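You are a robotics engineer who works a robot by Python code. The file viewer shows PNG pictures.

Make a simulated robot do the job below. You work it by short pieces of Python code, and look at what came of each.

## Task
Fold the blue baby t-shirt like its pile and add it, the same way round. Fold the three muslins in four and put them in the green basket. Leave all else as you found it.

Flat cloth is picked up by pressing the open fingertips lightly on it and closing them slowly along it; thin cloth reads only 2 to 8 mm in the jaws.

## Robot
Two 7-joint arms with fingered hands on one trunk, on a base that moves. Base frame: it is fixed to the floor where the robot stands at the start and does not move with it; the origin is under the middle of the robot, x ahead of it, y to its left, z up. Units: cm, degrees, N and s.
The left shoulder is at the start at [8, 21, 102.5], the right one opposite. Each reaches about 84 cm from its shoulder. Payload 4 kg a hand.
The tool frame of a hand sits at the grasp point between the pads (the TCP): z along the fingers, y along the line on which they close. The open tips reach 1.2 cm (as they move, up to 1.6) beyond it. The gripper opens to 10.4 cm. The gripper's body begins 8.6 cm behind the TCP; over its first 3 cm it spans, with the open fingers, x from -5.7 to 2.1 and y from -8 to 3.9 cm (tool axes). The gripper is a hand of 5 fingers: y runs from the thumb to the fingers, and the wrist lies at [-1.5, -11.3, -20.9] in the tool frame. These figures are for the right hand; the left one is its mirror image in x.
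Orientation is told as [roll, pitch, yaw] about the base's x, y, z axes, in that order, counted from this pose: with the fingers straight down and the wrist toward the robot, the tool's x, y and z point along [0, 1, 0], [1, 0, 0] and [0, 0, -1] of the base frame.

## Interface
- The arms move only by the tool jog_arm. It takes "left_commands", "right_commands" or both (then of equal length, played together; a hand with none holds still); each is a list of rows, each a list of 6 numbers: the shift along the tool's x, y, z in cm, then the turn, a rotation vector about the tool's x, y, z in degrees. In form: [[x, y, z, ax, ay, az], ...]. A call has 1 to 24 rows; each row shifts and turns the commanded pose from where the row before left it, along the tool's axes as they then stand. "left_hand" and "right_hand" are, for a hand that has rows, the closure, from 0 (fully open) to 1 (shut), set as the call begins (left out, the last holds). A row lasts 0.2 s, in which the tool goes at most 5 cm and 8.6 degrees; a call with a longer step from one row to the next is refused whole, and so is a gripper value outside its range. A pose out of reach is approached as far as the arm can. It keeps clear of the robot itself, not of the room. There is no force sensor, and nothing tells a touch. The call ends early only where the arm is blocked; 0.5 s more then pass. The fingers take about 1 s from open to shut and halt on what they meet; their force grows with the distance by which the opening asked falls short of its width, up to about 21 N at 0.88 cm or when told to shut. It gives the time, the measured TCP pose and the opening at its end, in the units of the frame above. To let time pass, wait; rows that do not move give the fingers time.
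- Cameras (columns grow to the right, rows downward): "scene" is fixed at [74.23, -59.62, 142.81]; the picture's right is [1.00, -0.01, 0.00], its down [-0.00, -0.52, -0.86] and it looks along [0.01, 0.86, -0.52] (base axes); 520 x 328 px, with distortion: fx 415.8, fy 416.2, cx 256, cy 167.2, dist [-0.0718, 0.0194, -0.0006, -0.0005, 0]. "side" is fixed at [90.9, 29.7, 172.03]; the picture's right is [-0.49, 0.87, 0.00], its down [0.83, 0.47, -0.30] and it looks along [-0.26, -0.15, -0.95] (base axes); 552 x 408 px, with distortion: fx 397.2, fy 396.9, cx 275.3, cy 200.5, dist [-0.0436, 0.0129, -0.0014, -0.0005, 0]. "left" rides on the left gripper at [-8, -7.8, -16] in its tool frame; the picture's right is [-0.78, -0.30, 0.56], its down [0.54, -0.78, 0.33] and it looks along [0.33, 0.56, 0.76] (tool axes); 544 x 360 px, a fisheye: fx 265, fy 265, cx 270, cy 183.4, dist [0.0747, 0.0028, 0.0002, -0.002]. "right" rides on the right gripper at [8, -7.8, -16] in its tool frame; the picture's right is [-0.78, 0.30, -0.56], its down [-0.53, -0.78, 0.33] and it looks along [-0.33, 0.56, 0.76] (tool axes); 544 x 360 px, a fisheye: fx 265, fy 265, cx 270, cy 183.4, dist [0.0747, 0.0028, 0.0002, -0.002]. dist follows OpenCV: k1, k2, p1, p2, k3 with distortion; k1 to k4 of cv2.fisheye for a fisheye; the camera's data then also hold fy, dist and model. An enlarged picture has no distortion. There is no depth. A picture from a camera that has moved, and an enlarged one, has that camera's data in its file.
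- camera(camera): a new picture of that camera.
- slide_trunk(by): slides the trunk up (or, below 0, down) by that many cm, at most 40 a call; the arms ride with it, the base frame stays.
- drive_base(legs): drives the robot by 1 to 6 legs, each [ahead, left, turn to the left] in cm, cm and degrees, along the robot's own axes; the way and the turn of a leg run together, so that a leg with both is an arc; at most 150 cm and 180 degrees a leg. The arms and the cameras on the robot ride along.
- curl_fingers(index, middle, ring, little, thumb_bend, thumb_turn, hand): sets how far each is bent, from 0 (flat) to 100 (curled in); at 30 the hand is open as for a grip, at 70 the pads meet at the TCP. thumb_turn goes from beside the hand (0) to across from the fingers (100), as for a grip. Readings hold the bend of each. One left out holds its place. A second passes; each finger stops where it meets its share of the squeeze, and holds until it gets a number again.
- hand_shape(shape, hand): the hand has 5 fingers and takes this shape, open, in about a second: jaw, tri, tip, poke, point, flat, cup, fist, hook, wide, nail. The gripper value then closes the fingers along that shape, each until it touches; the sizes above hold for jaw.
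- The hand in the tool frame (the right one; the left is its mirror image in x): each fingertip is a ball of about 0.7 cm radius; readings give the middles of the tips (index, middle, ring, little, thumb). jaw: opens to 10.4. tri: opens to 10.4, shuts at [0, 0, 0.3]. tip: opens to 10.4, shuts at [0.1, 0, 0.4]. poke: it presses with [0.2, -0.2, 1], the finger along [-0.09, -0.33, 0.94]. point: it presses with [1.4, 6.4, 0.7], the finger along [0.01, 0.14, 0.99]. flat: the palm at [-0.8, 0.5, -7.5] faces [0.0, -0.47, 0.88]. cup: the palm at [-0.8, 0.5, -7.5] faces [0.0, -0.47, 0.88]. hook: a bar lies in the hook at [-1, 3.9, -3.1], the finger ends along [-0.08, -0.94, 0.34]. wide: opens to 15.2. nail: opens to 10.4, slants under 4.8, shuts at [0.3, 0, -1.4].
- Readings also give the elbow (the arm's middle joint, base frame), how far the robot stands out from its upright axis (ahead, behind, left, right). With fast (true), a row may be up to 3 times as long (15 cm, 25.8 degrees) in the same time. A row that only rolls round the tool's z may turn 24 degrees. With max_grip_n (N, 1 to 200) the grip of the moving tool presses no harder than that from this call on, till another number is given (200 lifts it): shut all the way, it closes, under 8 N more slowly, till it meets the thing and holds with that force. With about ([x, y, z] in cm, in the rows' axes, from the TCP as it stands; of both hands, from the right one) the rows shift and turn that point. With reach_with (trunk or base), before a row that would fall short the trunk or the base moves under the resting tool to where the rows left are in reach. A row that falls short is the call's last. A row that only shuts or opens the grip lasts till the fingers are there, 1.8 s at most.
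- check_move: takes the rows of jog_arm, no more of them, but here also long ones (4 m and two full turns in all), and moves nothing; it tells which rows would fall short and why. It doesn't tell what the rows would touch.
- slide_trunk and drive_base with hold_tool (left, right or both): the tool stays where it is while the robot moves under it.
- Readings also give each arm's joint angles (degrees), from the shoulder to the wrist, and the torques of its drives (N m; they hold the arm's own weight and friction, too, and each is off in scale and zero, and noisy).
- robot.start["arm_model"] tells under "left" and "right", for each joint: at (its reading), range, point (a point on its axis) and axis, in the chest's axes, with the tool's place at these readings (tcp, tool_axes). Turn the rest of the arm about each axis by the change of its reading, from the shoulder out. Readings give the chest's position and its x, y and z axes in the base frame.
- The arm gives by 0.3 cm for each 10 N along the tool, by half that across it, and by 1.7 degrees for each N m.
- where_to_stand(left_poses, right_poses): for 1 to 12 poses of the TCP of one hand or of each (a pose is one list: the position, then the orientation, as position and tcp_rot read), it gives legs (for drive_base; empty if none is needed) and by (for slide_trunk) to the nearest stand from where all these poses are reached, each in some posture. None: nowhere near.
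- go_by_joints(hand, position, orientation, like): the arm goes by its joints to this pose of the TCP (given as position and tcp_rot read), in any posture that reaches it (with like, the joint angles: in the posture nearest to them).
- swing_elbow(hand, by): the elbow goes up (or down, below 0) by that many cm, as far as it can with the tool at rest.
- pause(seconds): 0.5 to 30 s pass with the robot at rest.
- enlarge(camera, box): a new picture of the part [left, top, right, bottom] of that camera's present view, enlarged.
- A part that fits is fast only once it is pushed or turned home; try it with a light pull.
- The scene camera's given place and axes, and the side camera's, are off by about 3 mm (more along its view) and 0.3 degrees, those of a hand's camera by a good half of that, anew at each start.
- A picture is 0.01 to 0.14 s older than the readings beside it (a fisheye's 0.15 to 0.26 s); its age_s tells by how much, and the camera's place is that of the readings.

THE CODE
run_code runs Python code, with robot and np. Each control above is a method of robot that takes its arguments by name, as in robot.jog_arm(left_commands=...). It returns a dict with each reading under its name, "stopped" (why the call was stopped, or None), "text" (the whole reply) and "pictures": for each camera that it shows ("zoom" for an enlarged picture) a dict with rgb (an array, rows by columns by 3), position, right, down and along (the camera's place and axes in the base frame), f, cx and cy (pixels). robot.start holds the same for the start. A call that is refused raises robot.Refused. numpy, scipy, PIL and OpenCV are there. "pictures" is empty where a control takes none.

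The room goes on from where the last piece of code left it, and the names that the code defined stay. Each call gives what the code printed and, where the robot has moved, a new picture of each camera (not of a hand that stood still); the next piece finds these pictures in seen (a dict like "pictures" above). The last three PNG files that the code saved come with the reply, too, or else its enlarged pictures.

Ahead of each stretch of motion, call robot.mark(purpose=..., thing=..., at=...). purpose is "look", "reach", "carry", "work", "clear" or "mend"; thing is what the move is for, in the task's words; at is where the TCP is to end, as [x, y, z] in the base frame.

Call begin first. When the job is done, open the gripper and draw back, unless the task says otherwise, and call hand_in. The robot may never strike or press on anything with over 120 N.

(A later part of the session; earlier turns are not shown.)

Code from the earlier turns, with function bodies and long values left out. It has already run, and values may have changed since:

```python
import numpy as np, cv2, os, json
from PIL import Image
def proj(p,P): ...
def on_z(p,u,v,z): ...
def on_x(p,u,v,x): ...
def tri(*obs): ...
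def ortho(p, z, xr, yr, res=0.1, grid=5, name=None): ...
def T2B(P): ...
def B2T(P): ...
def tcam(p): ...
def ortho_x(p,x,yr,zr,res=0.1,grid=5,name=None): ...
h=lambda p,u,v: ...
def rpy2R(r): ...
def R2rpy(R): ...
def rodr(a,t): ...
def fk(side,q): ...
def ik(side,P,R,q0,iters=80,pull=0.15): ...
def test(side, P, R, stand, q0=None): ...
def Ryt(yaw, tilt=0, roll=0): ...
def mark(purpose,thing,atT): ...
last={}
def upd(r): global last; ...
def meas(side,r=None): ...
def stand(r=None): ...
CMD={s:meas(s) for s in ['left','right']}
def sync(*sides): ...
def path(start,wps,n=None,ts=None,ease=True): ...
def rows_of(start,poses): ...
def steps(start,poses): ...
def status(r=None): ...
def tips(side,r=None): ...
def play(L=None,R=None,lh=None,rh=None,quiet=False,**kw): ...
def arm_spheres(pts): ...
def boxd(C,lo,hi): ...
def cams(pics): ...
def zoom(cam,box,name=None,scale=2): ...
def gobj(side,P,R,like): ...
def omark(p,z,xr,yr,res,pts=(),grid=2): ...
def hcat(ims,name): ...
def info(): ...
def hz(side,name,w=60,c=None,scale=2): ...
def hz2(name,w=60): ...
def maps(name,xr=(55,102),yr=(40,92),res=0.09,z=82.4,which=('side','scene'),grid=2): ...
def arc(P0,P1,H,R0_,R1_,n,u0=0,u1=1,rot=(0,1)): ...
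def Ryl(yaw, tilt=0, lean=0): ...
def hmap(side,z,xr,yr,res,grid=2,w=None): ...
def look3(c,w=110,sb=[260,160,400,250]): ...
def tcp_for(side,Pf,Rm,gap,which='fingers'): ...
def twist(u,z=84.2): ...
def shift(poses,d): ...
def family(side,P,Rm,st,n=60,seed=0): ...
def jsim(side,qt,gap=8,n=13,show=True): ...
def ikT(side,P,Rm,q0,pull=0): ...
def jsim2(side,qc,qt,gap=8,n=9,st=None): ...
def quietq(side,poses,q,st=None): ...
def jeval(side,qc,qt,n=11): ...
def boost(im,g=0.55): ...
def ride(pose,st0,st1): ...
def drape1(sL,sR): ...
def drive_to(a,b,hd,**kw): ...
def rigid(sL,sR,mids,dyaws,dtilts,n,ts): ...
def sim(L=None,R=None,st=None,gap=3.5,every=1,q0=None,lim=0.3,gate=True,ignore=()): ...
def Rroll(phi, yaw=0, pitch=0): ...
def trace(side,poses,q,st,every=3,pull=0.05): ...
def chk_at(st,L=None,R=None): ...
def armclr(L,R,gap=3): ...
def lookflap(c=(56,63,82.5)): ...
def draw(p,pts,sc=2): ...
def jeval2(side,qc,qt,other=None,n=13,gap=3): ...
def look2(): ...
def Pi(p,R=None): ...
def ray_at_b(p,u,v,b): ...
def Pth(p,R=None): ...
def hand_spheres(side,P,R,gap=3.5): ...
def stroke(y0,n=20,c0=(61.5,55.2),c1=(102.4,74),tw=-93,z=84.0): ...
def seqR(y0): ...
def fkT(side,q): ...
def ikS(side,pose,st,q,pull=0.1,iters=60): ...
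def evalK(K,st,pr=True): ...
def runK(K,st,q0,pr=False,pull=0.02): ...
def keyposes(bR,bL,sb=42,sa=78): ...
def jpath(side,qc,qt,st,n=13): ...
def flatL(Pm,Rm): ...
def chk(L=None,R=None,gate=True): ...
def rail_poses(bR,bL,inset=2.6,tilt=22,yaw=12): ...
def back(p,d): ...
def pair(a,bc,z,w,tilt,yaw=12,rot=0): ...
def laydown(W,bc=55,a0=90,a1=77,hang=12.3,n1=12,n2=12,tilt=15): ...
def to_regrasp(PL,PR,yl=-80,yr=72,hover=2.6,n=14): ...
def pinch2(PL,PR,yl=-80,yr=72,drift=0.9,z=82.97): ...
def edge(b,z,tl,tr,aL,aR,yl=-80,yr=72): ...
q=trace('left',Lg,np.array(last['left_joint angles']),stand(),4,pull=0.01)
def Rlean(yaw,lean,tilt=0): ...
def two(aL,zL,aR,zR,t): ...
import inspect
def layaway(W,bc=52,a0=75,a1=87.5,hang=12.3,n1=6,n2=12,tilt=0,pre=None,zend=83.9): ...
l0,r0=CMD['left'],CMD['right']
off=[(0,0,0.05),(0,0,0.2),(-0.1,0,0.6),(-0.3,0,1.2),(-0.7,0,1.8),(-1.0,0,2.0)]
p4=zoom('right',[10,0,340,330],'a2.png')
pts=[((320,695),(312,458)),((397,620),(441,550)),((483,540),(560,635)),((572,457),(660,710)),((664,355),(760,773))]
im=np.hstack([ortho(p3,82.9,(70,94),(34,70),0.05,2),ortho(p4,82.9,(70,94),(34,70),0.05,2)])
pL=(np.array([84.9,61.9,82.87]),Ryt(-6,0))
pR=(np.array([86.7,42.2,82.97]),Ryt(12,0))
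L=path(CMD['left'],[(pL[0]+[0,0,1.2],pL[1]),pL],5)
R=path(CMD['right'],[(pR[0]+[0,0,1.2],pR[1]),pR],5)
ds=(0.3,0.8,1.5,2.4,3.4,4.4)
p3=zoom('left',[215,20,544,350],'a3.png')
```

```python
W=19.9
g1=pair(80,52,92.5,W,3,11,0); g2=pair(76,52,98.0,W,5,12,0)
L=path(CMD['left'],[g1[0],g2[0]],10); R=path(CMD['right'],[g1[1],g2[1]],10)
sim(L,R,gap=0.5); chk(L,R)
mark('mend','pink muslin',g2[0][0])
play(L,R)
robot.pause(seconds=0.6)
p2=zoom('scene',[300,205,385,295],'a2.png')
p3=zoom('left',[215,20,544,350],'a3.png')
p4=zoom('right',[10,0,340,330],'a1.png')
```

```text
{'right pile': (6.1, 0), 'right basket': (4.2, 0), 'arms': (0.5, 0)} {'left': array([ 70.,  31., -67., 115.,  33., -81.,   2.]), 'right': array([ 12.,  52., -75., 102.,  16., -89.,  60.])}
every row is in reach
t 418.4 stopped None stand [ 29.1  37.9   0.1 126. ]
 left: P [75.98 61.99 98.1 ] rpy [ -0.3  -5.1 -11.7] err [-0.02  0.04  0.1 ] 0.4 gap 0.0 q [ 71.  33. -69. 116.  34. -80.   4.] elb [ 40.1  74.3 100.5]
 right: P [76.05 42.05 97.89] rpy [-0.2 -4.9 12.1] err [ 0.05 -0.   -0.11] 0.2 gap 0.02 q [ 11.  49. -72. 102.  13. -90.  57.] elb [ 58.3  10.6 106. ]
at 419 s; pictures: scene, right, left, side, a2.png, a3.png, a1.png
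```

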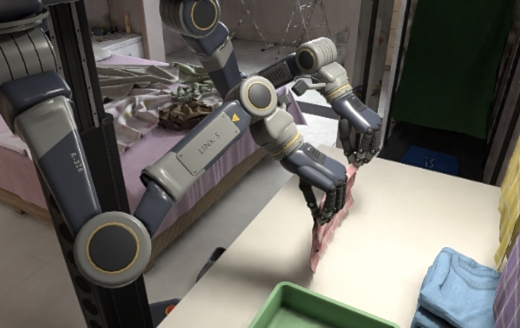

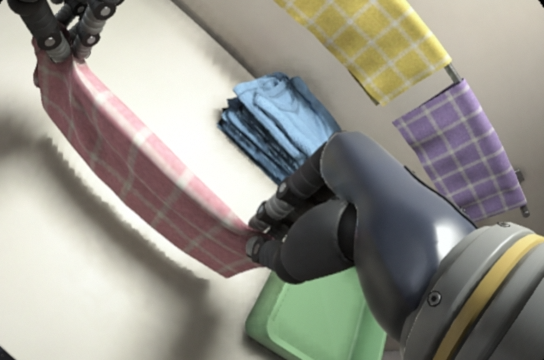

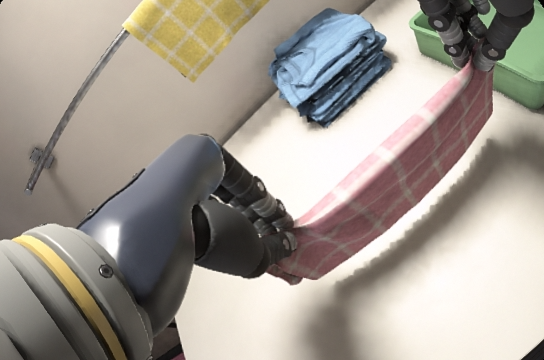

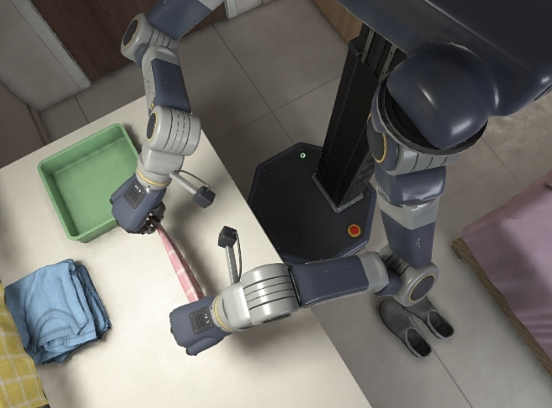

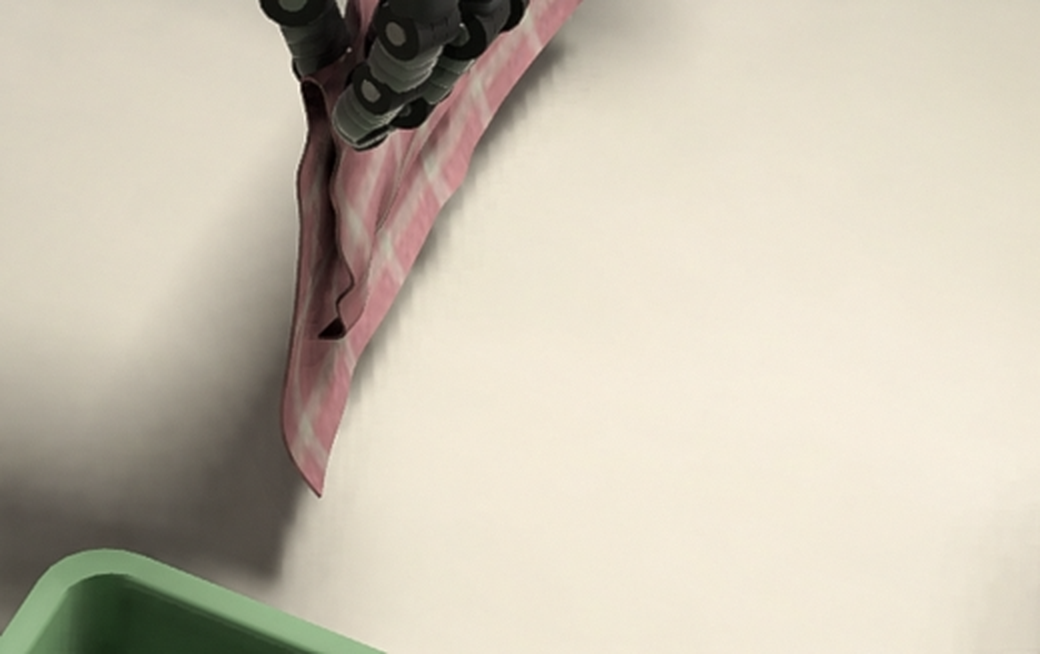

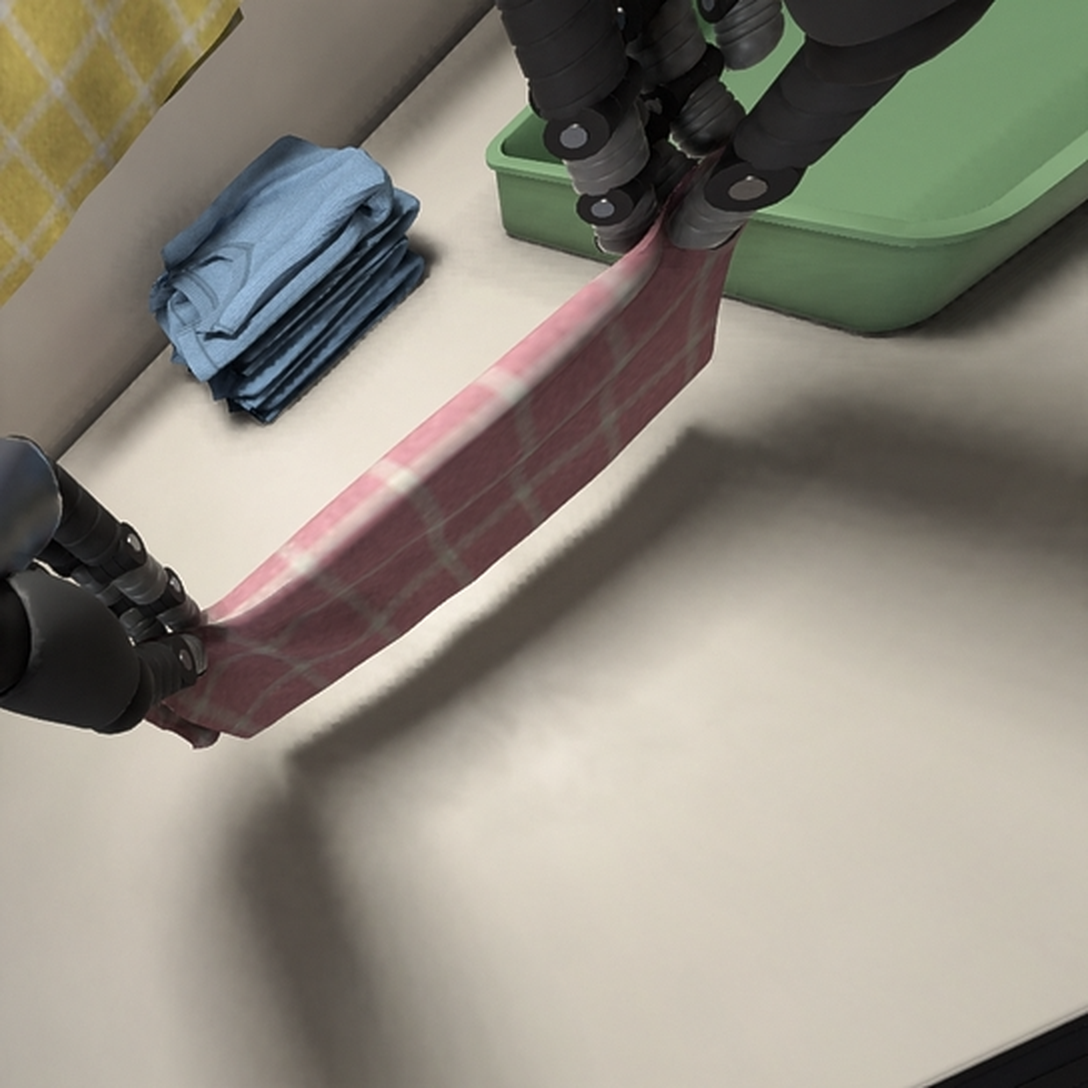

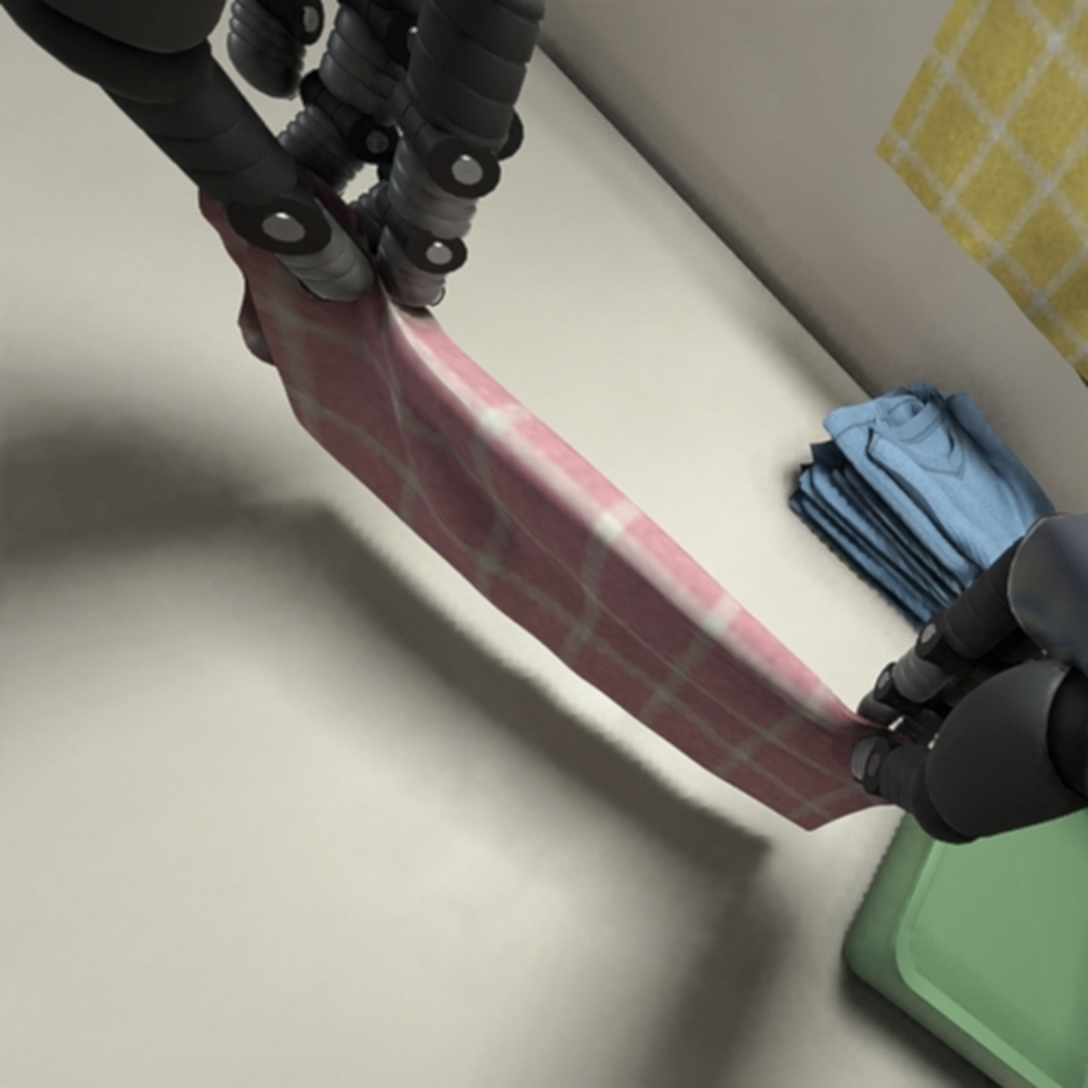

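```python
p5=zoom('scene',[305,160,365,280],'a2.png',4)
p6=zoom('scene',[305,225,345,278],'a1.png',3)
for b in (39.5,40.2):
    print(b,[ray_at_b(*h(p2,u,v),b).round(1) for u,v in [(320,497),(283,420),(300,190),(308,85),(335,190),(352,280),(338,303),(343,336),(319,336)]])
```

```text
39.5 [array([76.4, 39.5, 84.7]), array([75.2, 39.5, 86.9]), array([75.1, 39.5, 94.7]), array([75. , 39.5, 97.9]), array([76. , 39.5, 95. ]), array([76.6, 39.5, 92.4]), array([76.3, 39.5, 91.5]), array([76.6, 39.5, 90.5]), array([75.9, 39.5, 90.2])]
40.2 [array([76.2, 40.2, 84. ]), array([74.9, 40.2, 86.2]), array([74.8, 40.2, 94.1]), array([74.8, 40.2, 97.4]), array([75.7, 40.2, 94.4]), array([76.4, 40.2, 91.7]), array([76.1, 40.2, 90.8]), array([76.3, 40.2, 89.8]), array([75.7, 40.2, 89.5])]
at 419 s; pictures: a1.png
```

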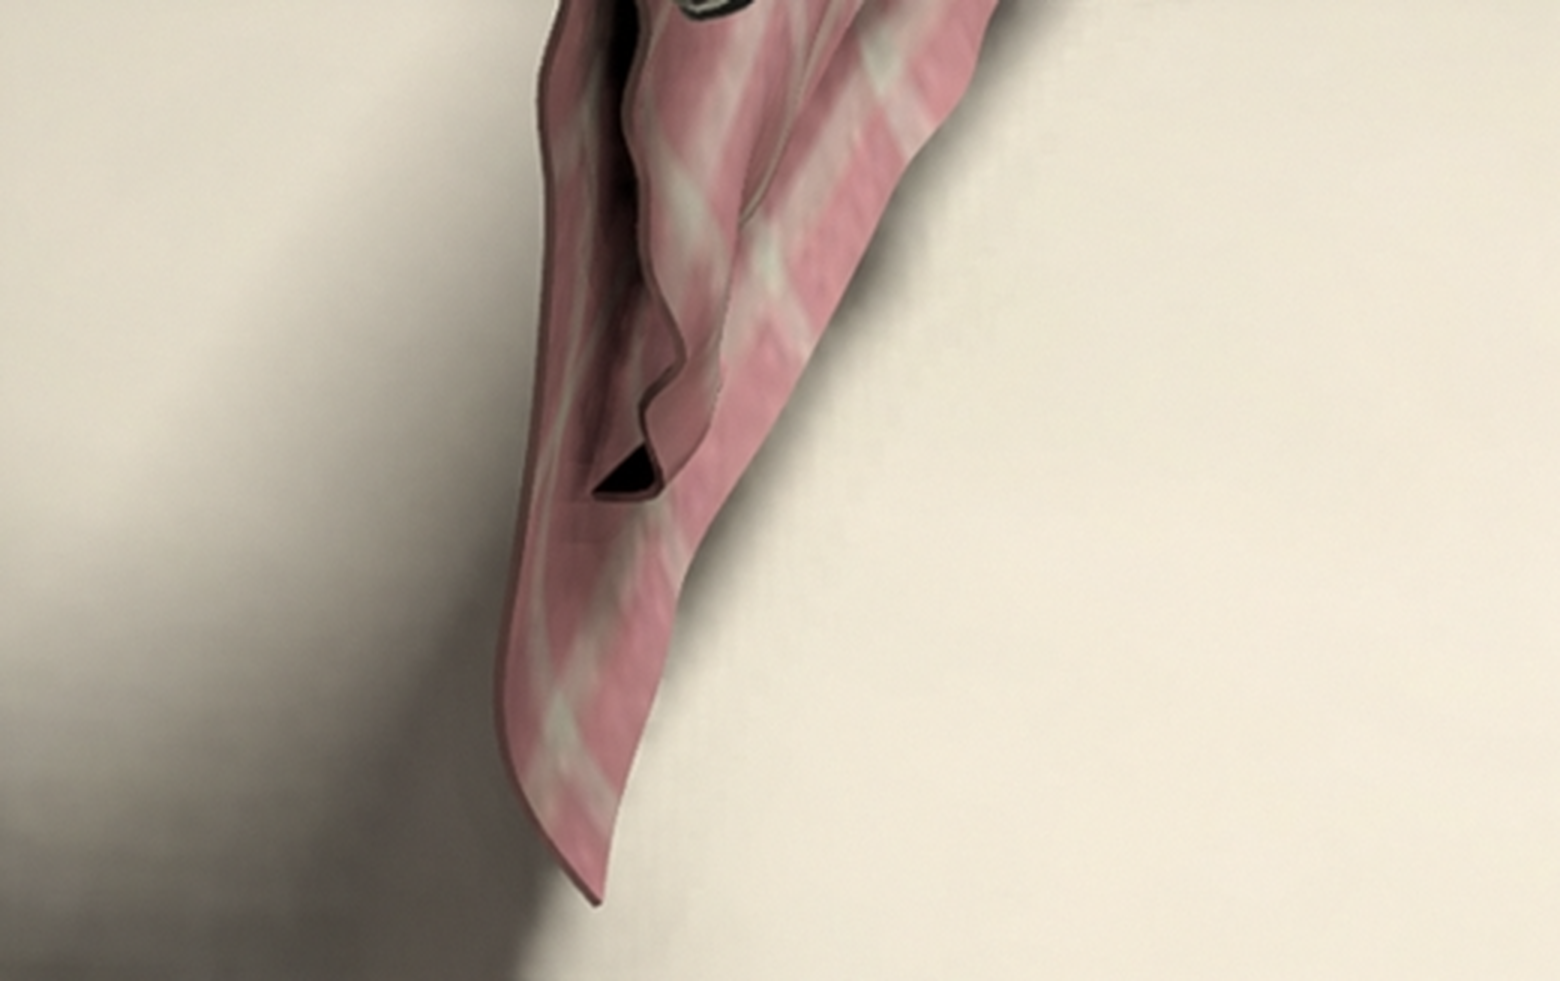

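```python
p5=zoom('scene',[305,165,370,240],'a2.png',2)
p7=zoom('left',[240,200,320,280],'a3.png',1.6)
p8=zoom('right',[55,50,135,150],'a1.png',1.6)
print(tri(h(p3,195,747),h(p4,270,362)),tri(h(p3,245,738),h(p4,300,420)),tri(h(p3,712,358),h(p4,808,830)))
```

```text
(array([75.6, 66.7, 89.8]), [0.24, 0.24]) (array([74.5, 64.2, 90. ]), [0.13, 0.13]) (array([75.5, 39.4, 87.8]), [0.12, 0.12])
at 419 s; pictures: a2.png, a3.png, a1.png
```

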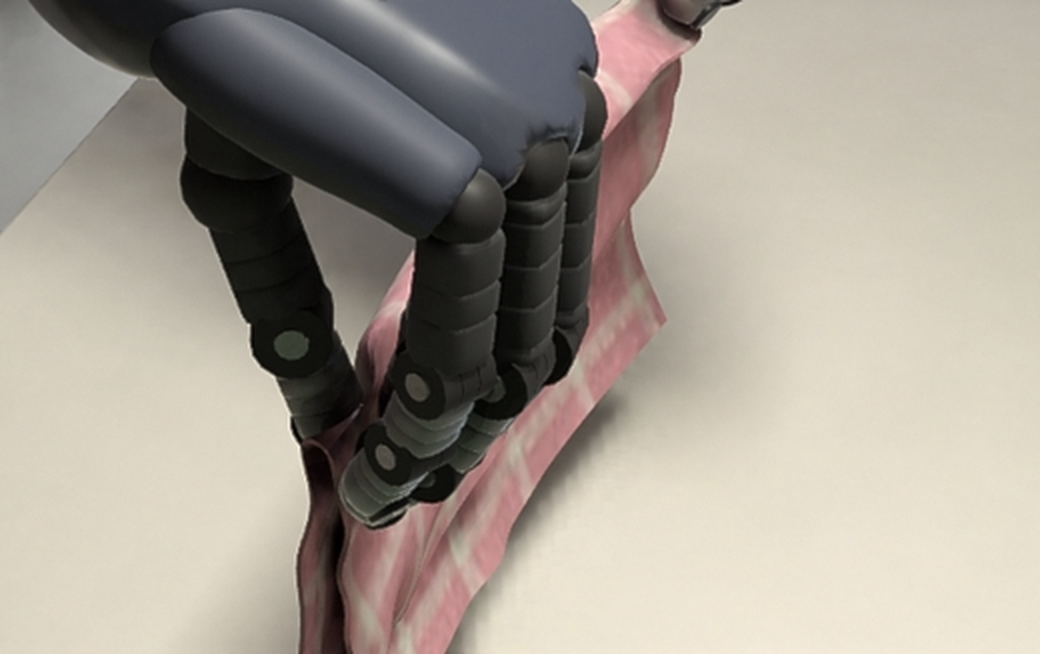

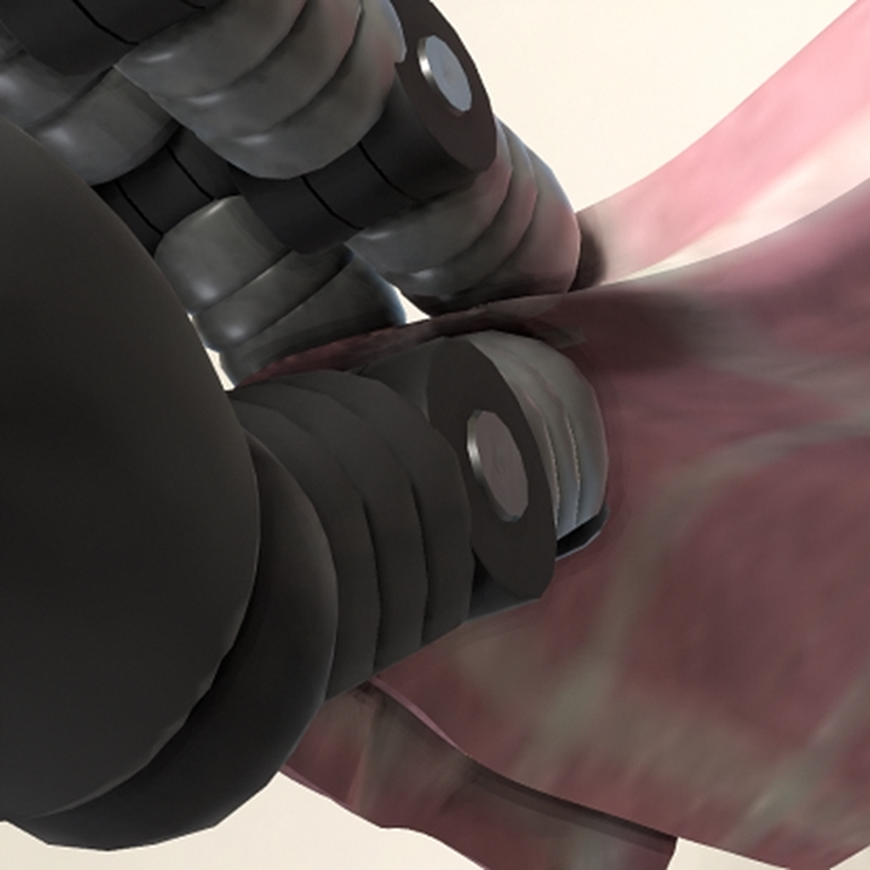

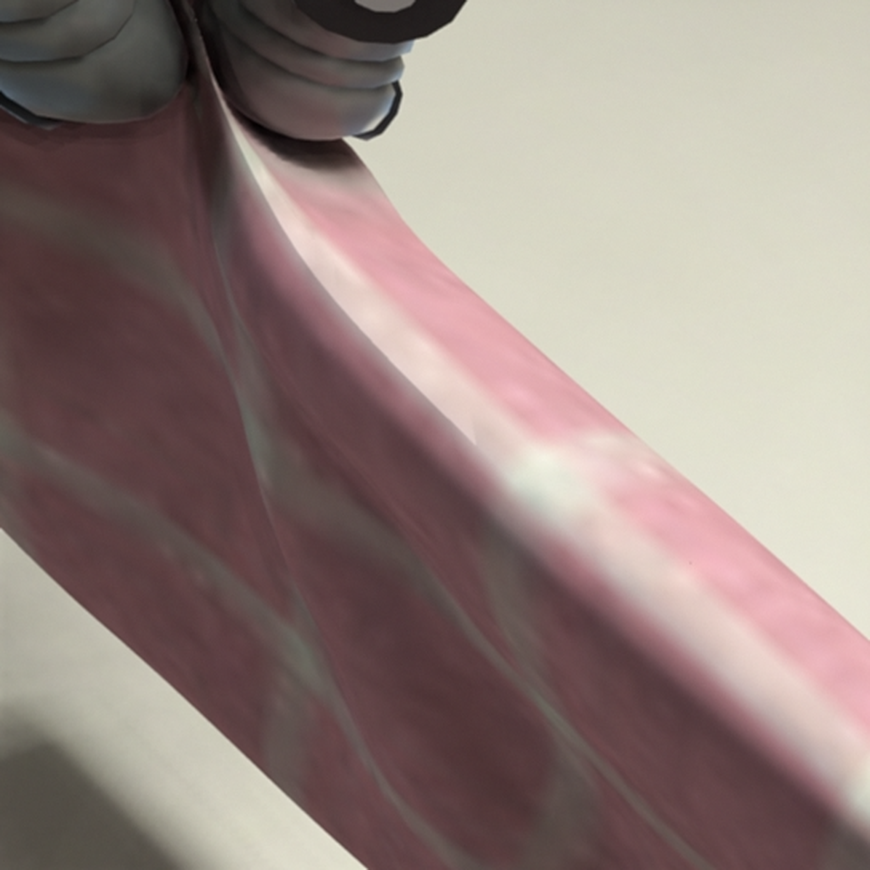

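```python
def playfast(L,R,**kw):
    r=upd(robot.jog_arm(left_commands=rows_of(CMD['left'],L),right_commands=rows_of(CMD['right'],R),fast=True,**kw))
    CMD['left']=L[-1]; CMD['right']=R[-1]
    status(); return r
seq=[(82.5,98.8),(75.5,98.8),(82.5,98.8),(76,98.8),(81,98.8),(83,98.8),(84,98.8)]
G=[pair(a,52,z,19.6,7,12) for a,z in seq]
L=[g[0] for g in G]; R=[g[1] for g in G]
sim(L,R,gap=0.5); chk(L,R)
mark('mend','pink muslin',L[-1][0])
r=playfast(L,R)
robot.pause(seconds=1.0)
p2=zoom('scene',[325,160,415,295],'a2.png')
p3=zoom('left',[215,20,544,350],'a3.png')
```

```text
{'right margin': (24.6, 1), 'arms': (2.0, 0)} {'left': array([ 56.,  44., -63., 100.,  37., -72.,   8.]), 'right': array([ 10.,  58., -71.,  87.,  20., -78.,  55.])}
every row is in reach
t 421.6 stopped None stand [ 29.2  37.9   0.1 126. ]
 left: P [83.93 61.81 98.89] rpy [ -0.2  -7.  -11.9] err [-0.07  0.01  0.09] 0.2 gap 0.0 q [ 56.  43. -62. 100.  36. -73.   7.] elb [ 46.3  76.4 103.7]
 right: P [84.24 42.25 98.63] rpy [-0.  -7.  12.1] err [ 0.24  0.05 -0.17] 0.1 gap 0.02 q [  9.  55. -68.  88.  17. -79.  52.] elb [ 60.1  11.3 108.4]
at 423 s; pictures: scene, right, left, side, a2.png, a3.png
```

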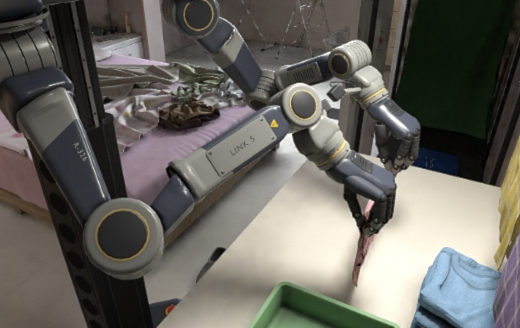

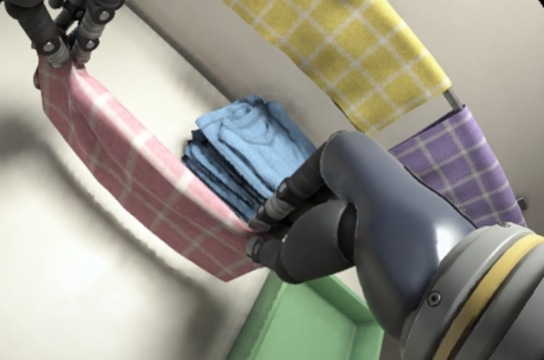

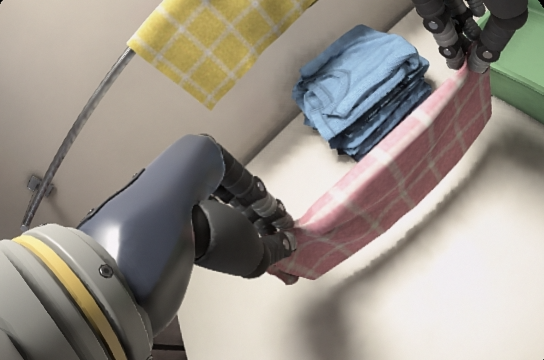

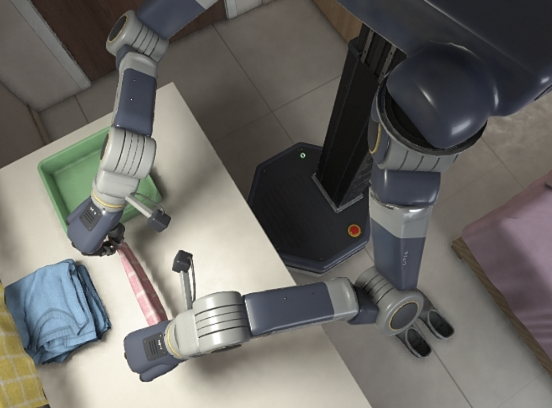

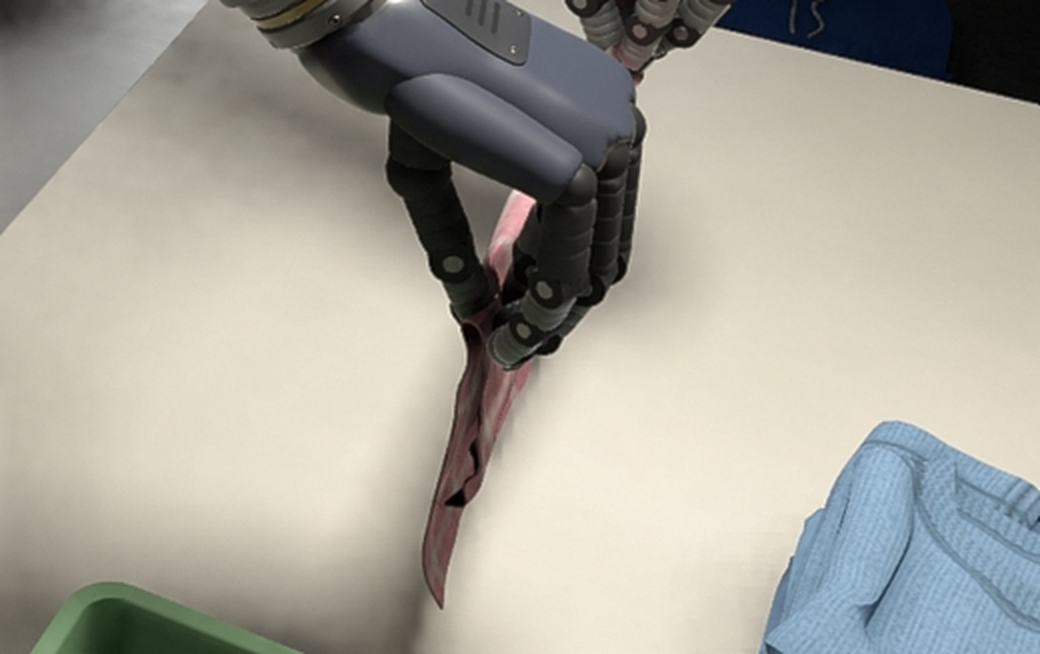

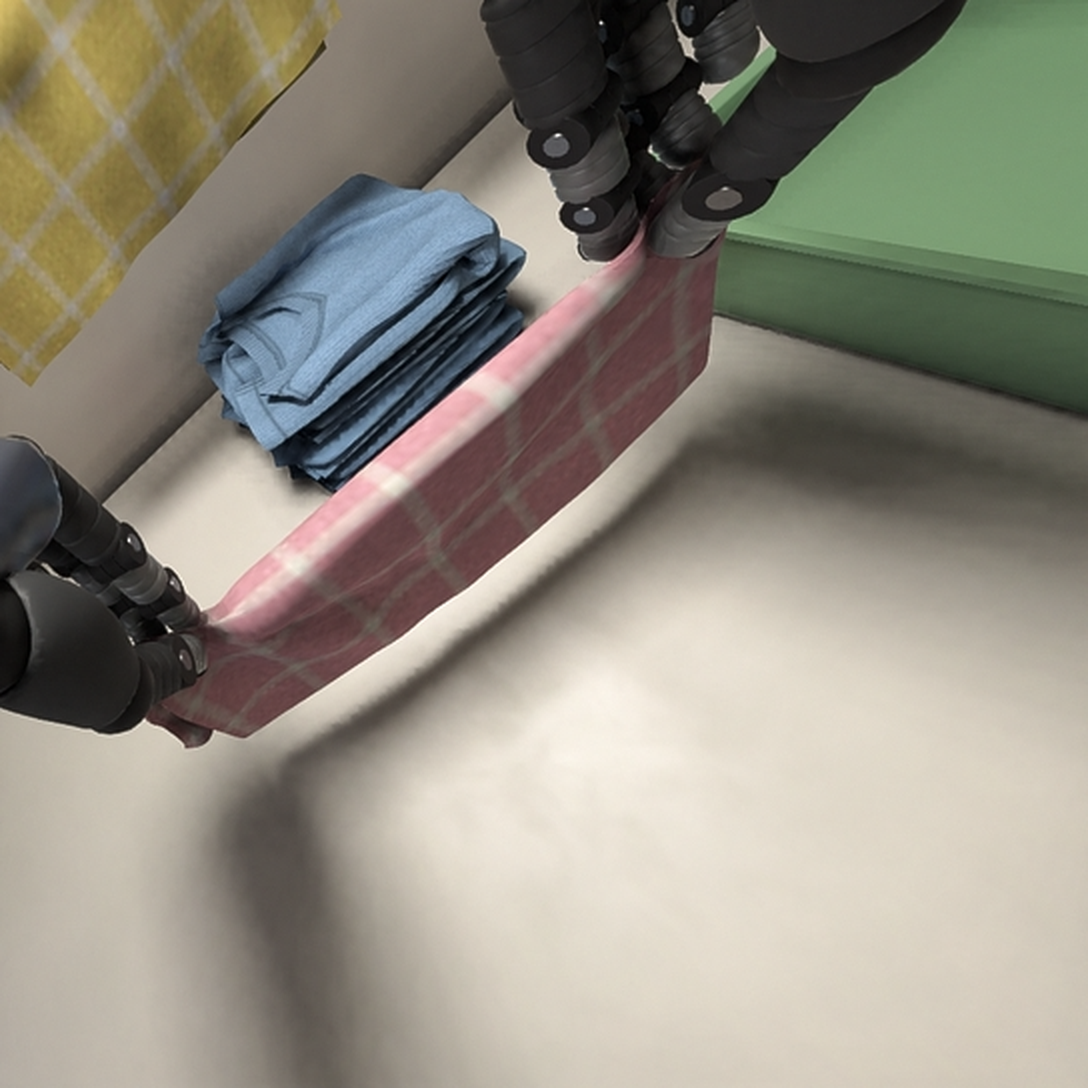

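```python
ps=tcam(robot.camera(camera='side')['pictures']['side'])
Image.fromarray(ps['rgb']).resize((1104,816),Image.LANCZOS).save('a1.png')
for nm,(u,v) in {'bed corner':(455,245),'bed edge2':(540,355),'bed edge3':(552,165),'base front':(250,205),'base r':(290,140),'base l':(300,272)}.items():
    print(nm,[on_z(ps,u,v,z).round(0) for z in (10,25,45)])
print(last['text'])
```

```text
bed corner [array([-16.,  82.,  10.]), array([-8., 81., 25.]), array([ 2., 80., 45.])]
bed edge2 [array([-17., 134.,  10.]), array([ -9., 128.,  25.]), array([  1., 120.,  45.])]
bed edge3 [array([-77.,  77.,  10.]), array([-64.,  76.,  25.]), array([-46.,  75.,  45.])]
base front [array([48., 23., 10.]), array([50., 27., 25.]), array([52., 33., 45.])]
base r [array([18.,  5., 10.]), array([22., 11., 25.]), array([28., 19., 45.])]
base l [array([45., 58., 10.]), array([47., 59., 25.]), array([50., 60., 45.])]
t: 421.6
left_position: [103.42, 13.01, 98.89]
left_tcp_rot: [-0.2, -7.0, -41.1]
left_finger_gap: 0.0
left_shape: jaw
left_bend: [70.0, 70.0, 72.0, 72.0, 68.0, 100.0]
left_fingertips: [[-0.58, 0.32, 0.36], [1.09, 0.44, 0.51], [2.66, -0.04, 0.08], [4.31, 0.19, -1.24], [-0.02, -1.14, 0.23]]
left_joint angles: [55.8, 42.9, -61.6, 100.4, 36.4, -73.0, 7.4]
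left_joint torques: [0.88, 9.2, 4.35, 4.49, -0.31, 1.24, -0.02]
left_elbow: [77.68, 44.1, 103.71]
right_position: [94.15, -4.22, 98.63]
right_tcp_rot: [0.0, -7.0, -17.1]
right_finger_gap: 0.02
right_shape: jaw
right_bend: [70.0, 71.0, 72.0, 72.0, 66.0, 100.0]
right_fingertips: [[0.54, 0.18, 0.39], [-1.1, -0.11, 0.42], [-2.89, -0.03, 0.06], [-4.26, 0.23, -1.19], [-0.02, -1.38, 0.32]]
right_joint angles: [9.1, 55.0, -67.5, 87.5, 17.4, -79.0, 51.7]
right_joint torques: [-0.48, 10.53, 3.53, 3.16, -0.62, 0.6, 0.0]
right_elbow: [57.98, -19.41, 108.38]
left joints allow a turn about the tool's z of: [180.0, -80.0]
right joints allow a turn about the tool's z of: [120.0, -140.0]
trunk travel left (down, up): [-63.6, 20.4]
robot x, y, heading: [43.38, 18.67, -29.1]
stands out: [59.5, 27.0, 45.5, 33.3]
chest position: [43.99, 18.86, 126.01]
chest axes: [[0.8741, -0.4857, -0.0027], [0.4857, 0.8741, -0.0008], [0.0028, -0.0006, 1.0]]
at 423 s; pictures: a1.png
```

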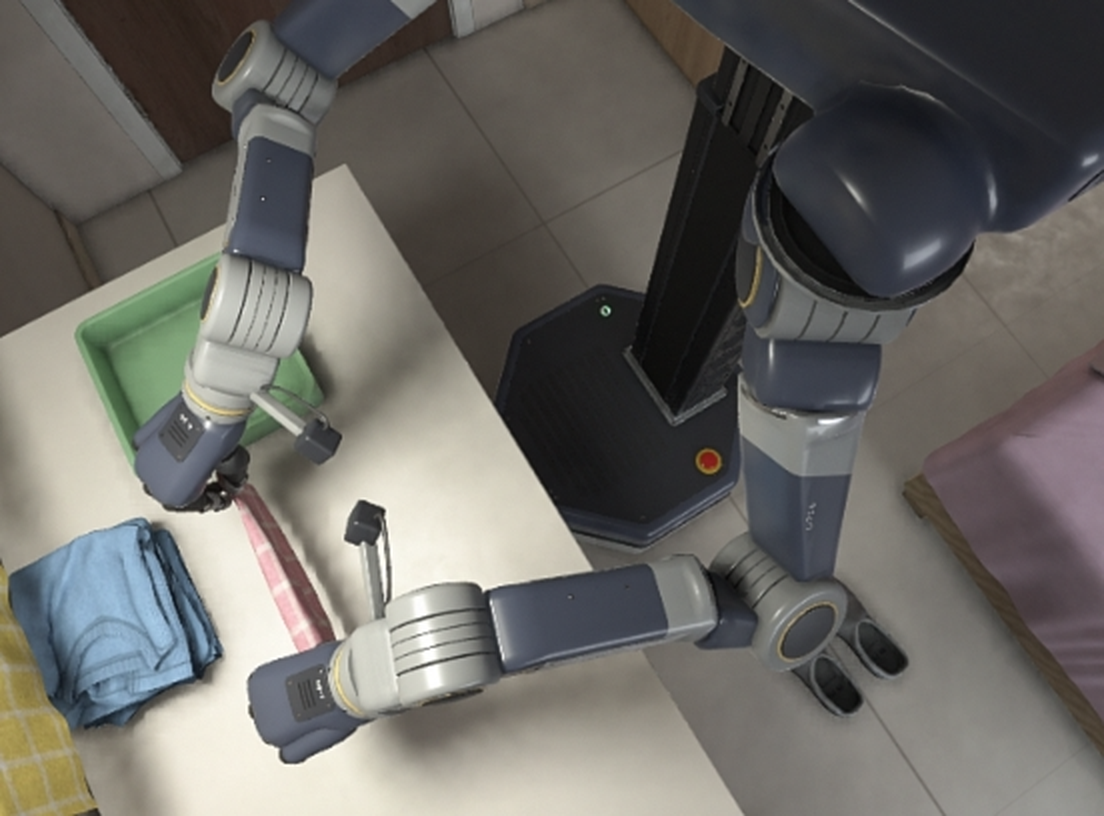

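```python
print(on_z(ps,350,45,0).round(0),on_z(ps,312,0,0).round(0))
st=np.array([9,38,0,126.]); d=np.array([-20.2,0,0])
l0=(CMD['left'][0]+d,CMD['left'][1]); r0=(CMD['right'][0]+d,CMD['right'][1])
def edge_draw(l0,r0,W=19.9,bc=52,aend=69.5):
    w1=[pair(55,bc,98.3,W,9,12),pair(52.6,bc,94,W,9,12),pair(52.6,bc,87,W,7,12),pair(54.2,bc,84.6,W,5,12)]
    w2=[pair(60,bc,84.2,W,3,12),pair(aend,bc,83.9,W,0,12)]
    out=[]
    for j,s0 in enumerate((l0,r0)):
        A=path(s0,[x[j] for x in w1],10); out.append(A+path(A[-1],[x[j] for x in w2],12))
    return out
L,R=edge_draw(l0,r0)
q=sim(L,R,st=st,gap=0.5,gate=False)
for PL,PR in [((68,52),(59,52))]:
    eL=(np.array([*PL,85.5]),Ryt(-80,0)); eR=(np.array([*PR,85.5]),Ryt(72,0))
    L2=path(L[-1],[(L[-1][0]+[0,-2,4],Ryt(-30,3)),eL],14); R2=path(R[-1],[(R[-1][0]+[-5,0,4],Ryt(30,3)),eR],14)
    sim(L2,R2,st=st,gap=6,q0=q,gate=False)
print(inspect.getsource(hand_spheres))
```

```text
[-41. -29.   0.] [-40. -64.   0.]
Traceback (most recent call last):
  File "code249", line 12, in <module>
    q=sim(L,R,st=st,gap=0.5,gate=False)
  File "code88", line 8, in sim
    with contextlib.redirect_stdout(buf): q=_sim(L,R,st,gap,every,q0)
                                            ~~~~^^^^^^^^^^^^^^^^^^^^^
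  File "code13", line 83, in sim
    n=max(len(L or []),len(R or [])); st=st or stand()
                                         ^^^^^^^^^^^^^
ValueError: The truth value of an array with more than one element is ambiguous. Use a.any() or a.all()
at 423 s; pictures: none, as the robot has not moved
```

```python
st=(9,38,0,126.)
q=sim(L,R,st=st,gap=0.5,gate=False)
for PL,PR in [((68,52),(59,52))]:
    eL=(np.array([*PL,85.5]),Ryt(-80,0)); eR=(np.array([*PR,85.5]),Ryt(72,0))
    L2=path(L[-1],[(L[-1][0]+[0,-2,4],Ryt(-30,3)),eL],14); R2=path(R[-1],[(R[-1][0]+[-5,0,4],Ryt(30,3)),eR],14)
    sim(L2,R2,st=st,gap=6,q0=q,gate=False)
```

```text
{'left margin': (22.1, 4), 'left table': (4.0, 20), 'right table': (4.0, 20), 'right basket': (3.8, 21), 'arms': (1.5, 21)} {'left': array([ 37.,  36., -48.,  68.,  30., -57.,  -6.]), 'right': array([  0.,  52., -67.,  54.,  21., -55.,  46.])}
{'left table': (4.8, 0), 'right table': (4.7, 0), 'right basket': (4.2, 0), 'arms': (0.9, 12)} {'left': array([ 23.,  55., -53.,  42.,  77., -74., -78.]), 'right': array([ -1.,  54., -71.,  57.,  64., -50., -23.])}
at 423 s; pictures: none, as the robot has not moved
```

```python
mark('mend','pink muslin',(65,61.8,98.8))
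drive_to(10,38,0); sync(); status()
L,R=edge_draw(CMD['left'],CMD['right'],aend=69)
sim(L,R,gap=0.5); chk(L,R)
mark('mend','pink muslin',L[-1][0])
play(L[:11],R[:11])
p2=zoom('scene',[190,190,330,320],'a2.png')
```

```text
t 424.4 stopped None stand [  9.2  38.1   0.  126.1]
 left: P [64.18 61.78 99.14] rpy [  0.   -7.4 -12. ] err [0. 0. 0.] 0.0 gap 0.0 q [ 56.  43. -62. 100.  36. -73.   7.] elb [ 27.3  76.4 103.5]
 right: P [64.53 42.17 98.88] rpy [-0.1 -7.5 12. ] err [0. 0. 0.] 0.0 gap 0.02 q [  9.  55. -68.  87.  18. -79.  52.] elb [ 41.   11.5 108.4]
{'left margin': (22.2, 4), 'left table': (4.0, 20), 'right table': (4.0, 20), 'right basket': (3.8, 21), 'arms': (1.5, 21)} {'left': array([ 38.,  35., -48.,  69.,  29., -57.,  -7.]), 'right': array([  1.,  51., -67.,  56.,  20., -56.,  46.])}
every row is in reach
t 428.6 stopped None stand [  9.8  37.9   0.  126. ]
 left: P [55.37 62.02 84.29] rpy [ -0.2  -4.7 -12. ] err [ 0.43  0.07 -0.25] 0.2 gap 0.0 q [ 86.  -3. -68. 103.  19. -66. -33.] elb [15.6 56.7 96.2]
 right: P [55.23 42.2  84.3 ] rpy [ 0.  -4.4 12. ] err [ 0.29  0.15 -0.24] 0.3 gap 0.02 q [ 19.  36. -87.  91.  -0. -71.  63.] elb [ 33.8   9.3 101.9]
at 429 s; pictures: scene, right, left, side, a2.png
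```

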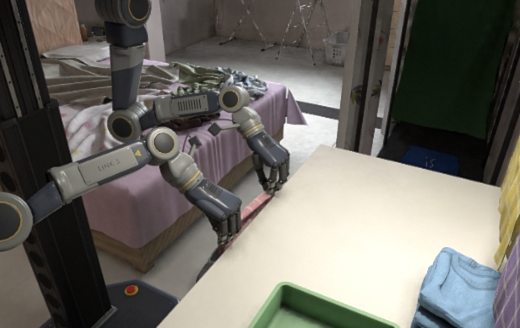

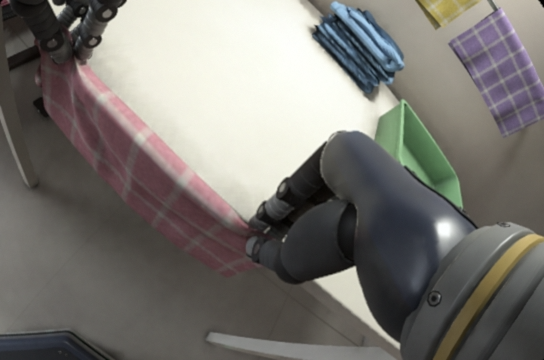

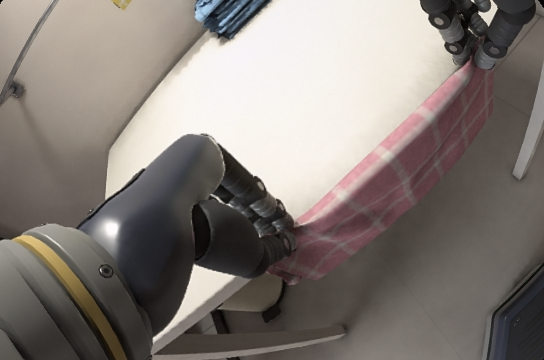

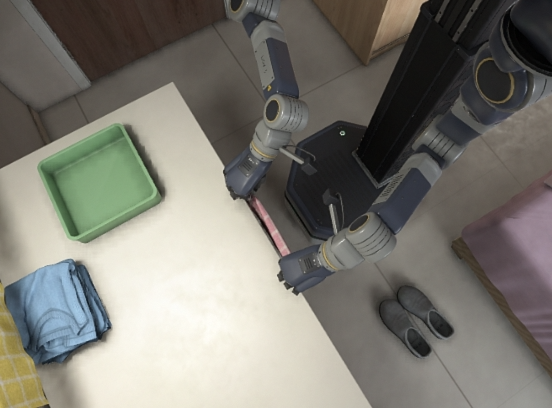

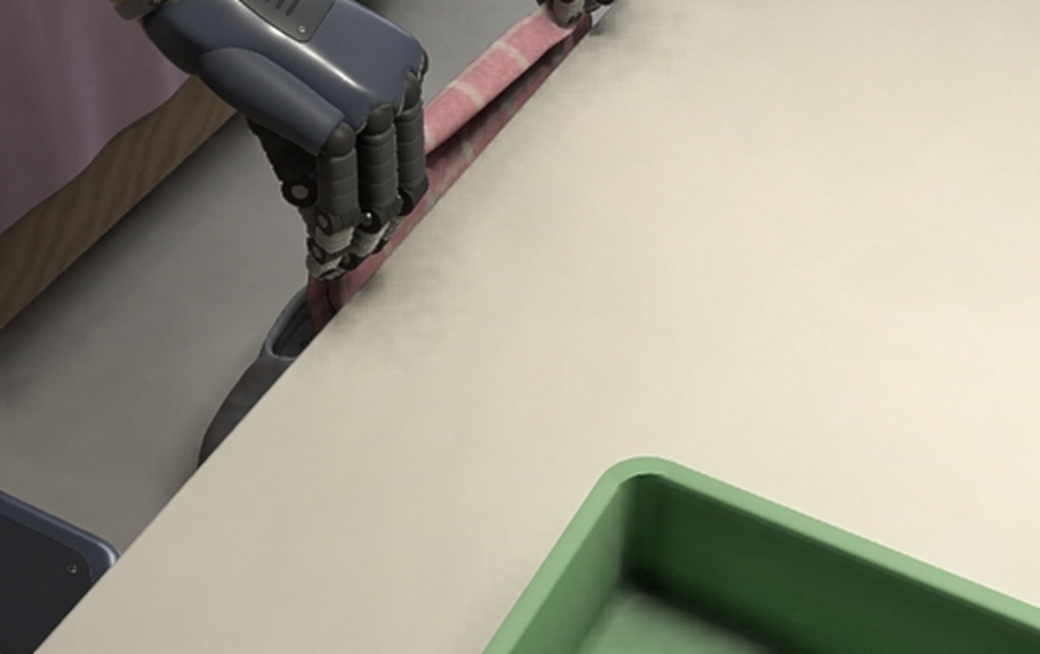

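```python
play(L[11:],R[11:])
p2=zoom('scene',[220,190,350,300],'a2.png')
p3=zoom('left',[215,20,544,360],'a3.png')
p4=zoom('right',[0,0,340,360],'a1.png')
```

```text
t 431.9 stopped None stand [  9.9  38.1   0.  126.2]
 left: P [69.53 62.02 83.57] rpy [ -0.1   0.4 -12.1] err [ 0.53  0.07 -0.33] 0.4 gap 0.0 q [ 44.  39. -61.  70.  34. -55.  -1.] elb [ 29.5  73.1 102.5]
 right: P [69.31 42.24 83.66] rpy [ 0.2  0.3 12. ] err [ 0.31  0.19 -0.24] 0.4 gap 0.02 q [  3.  53. -73.  57.  23. -55.  50.] elb [ 40.9  14.  107.8]
at 432 s; pictures: scene, right, left, side, a2.png, a3.png, a1.png
```

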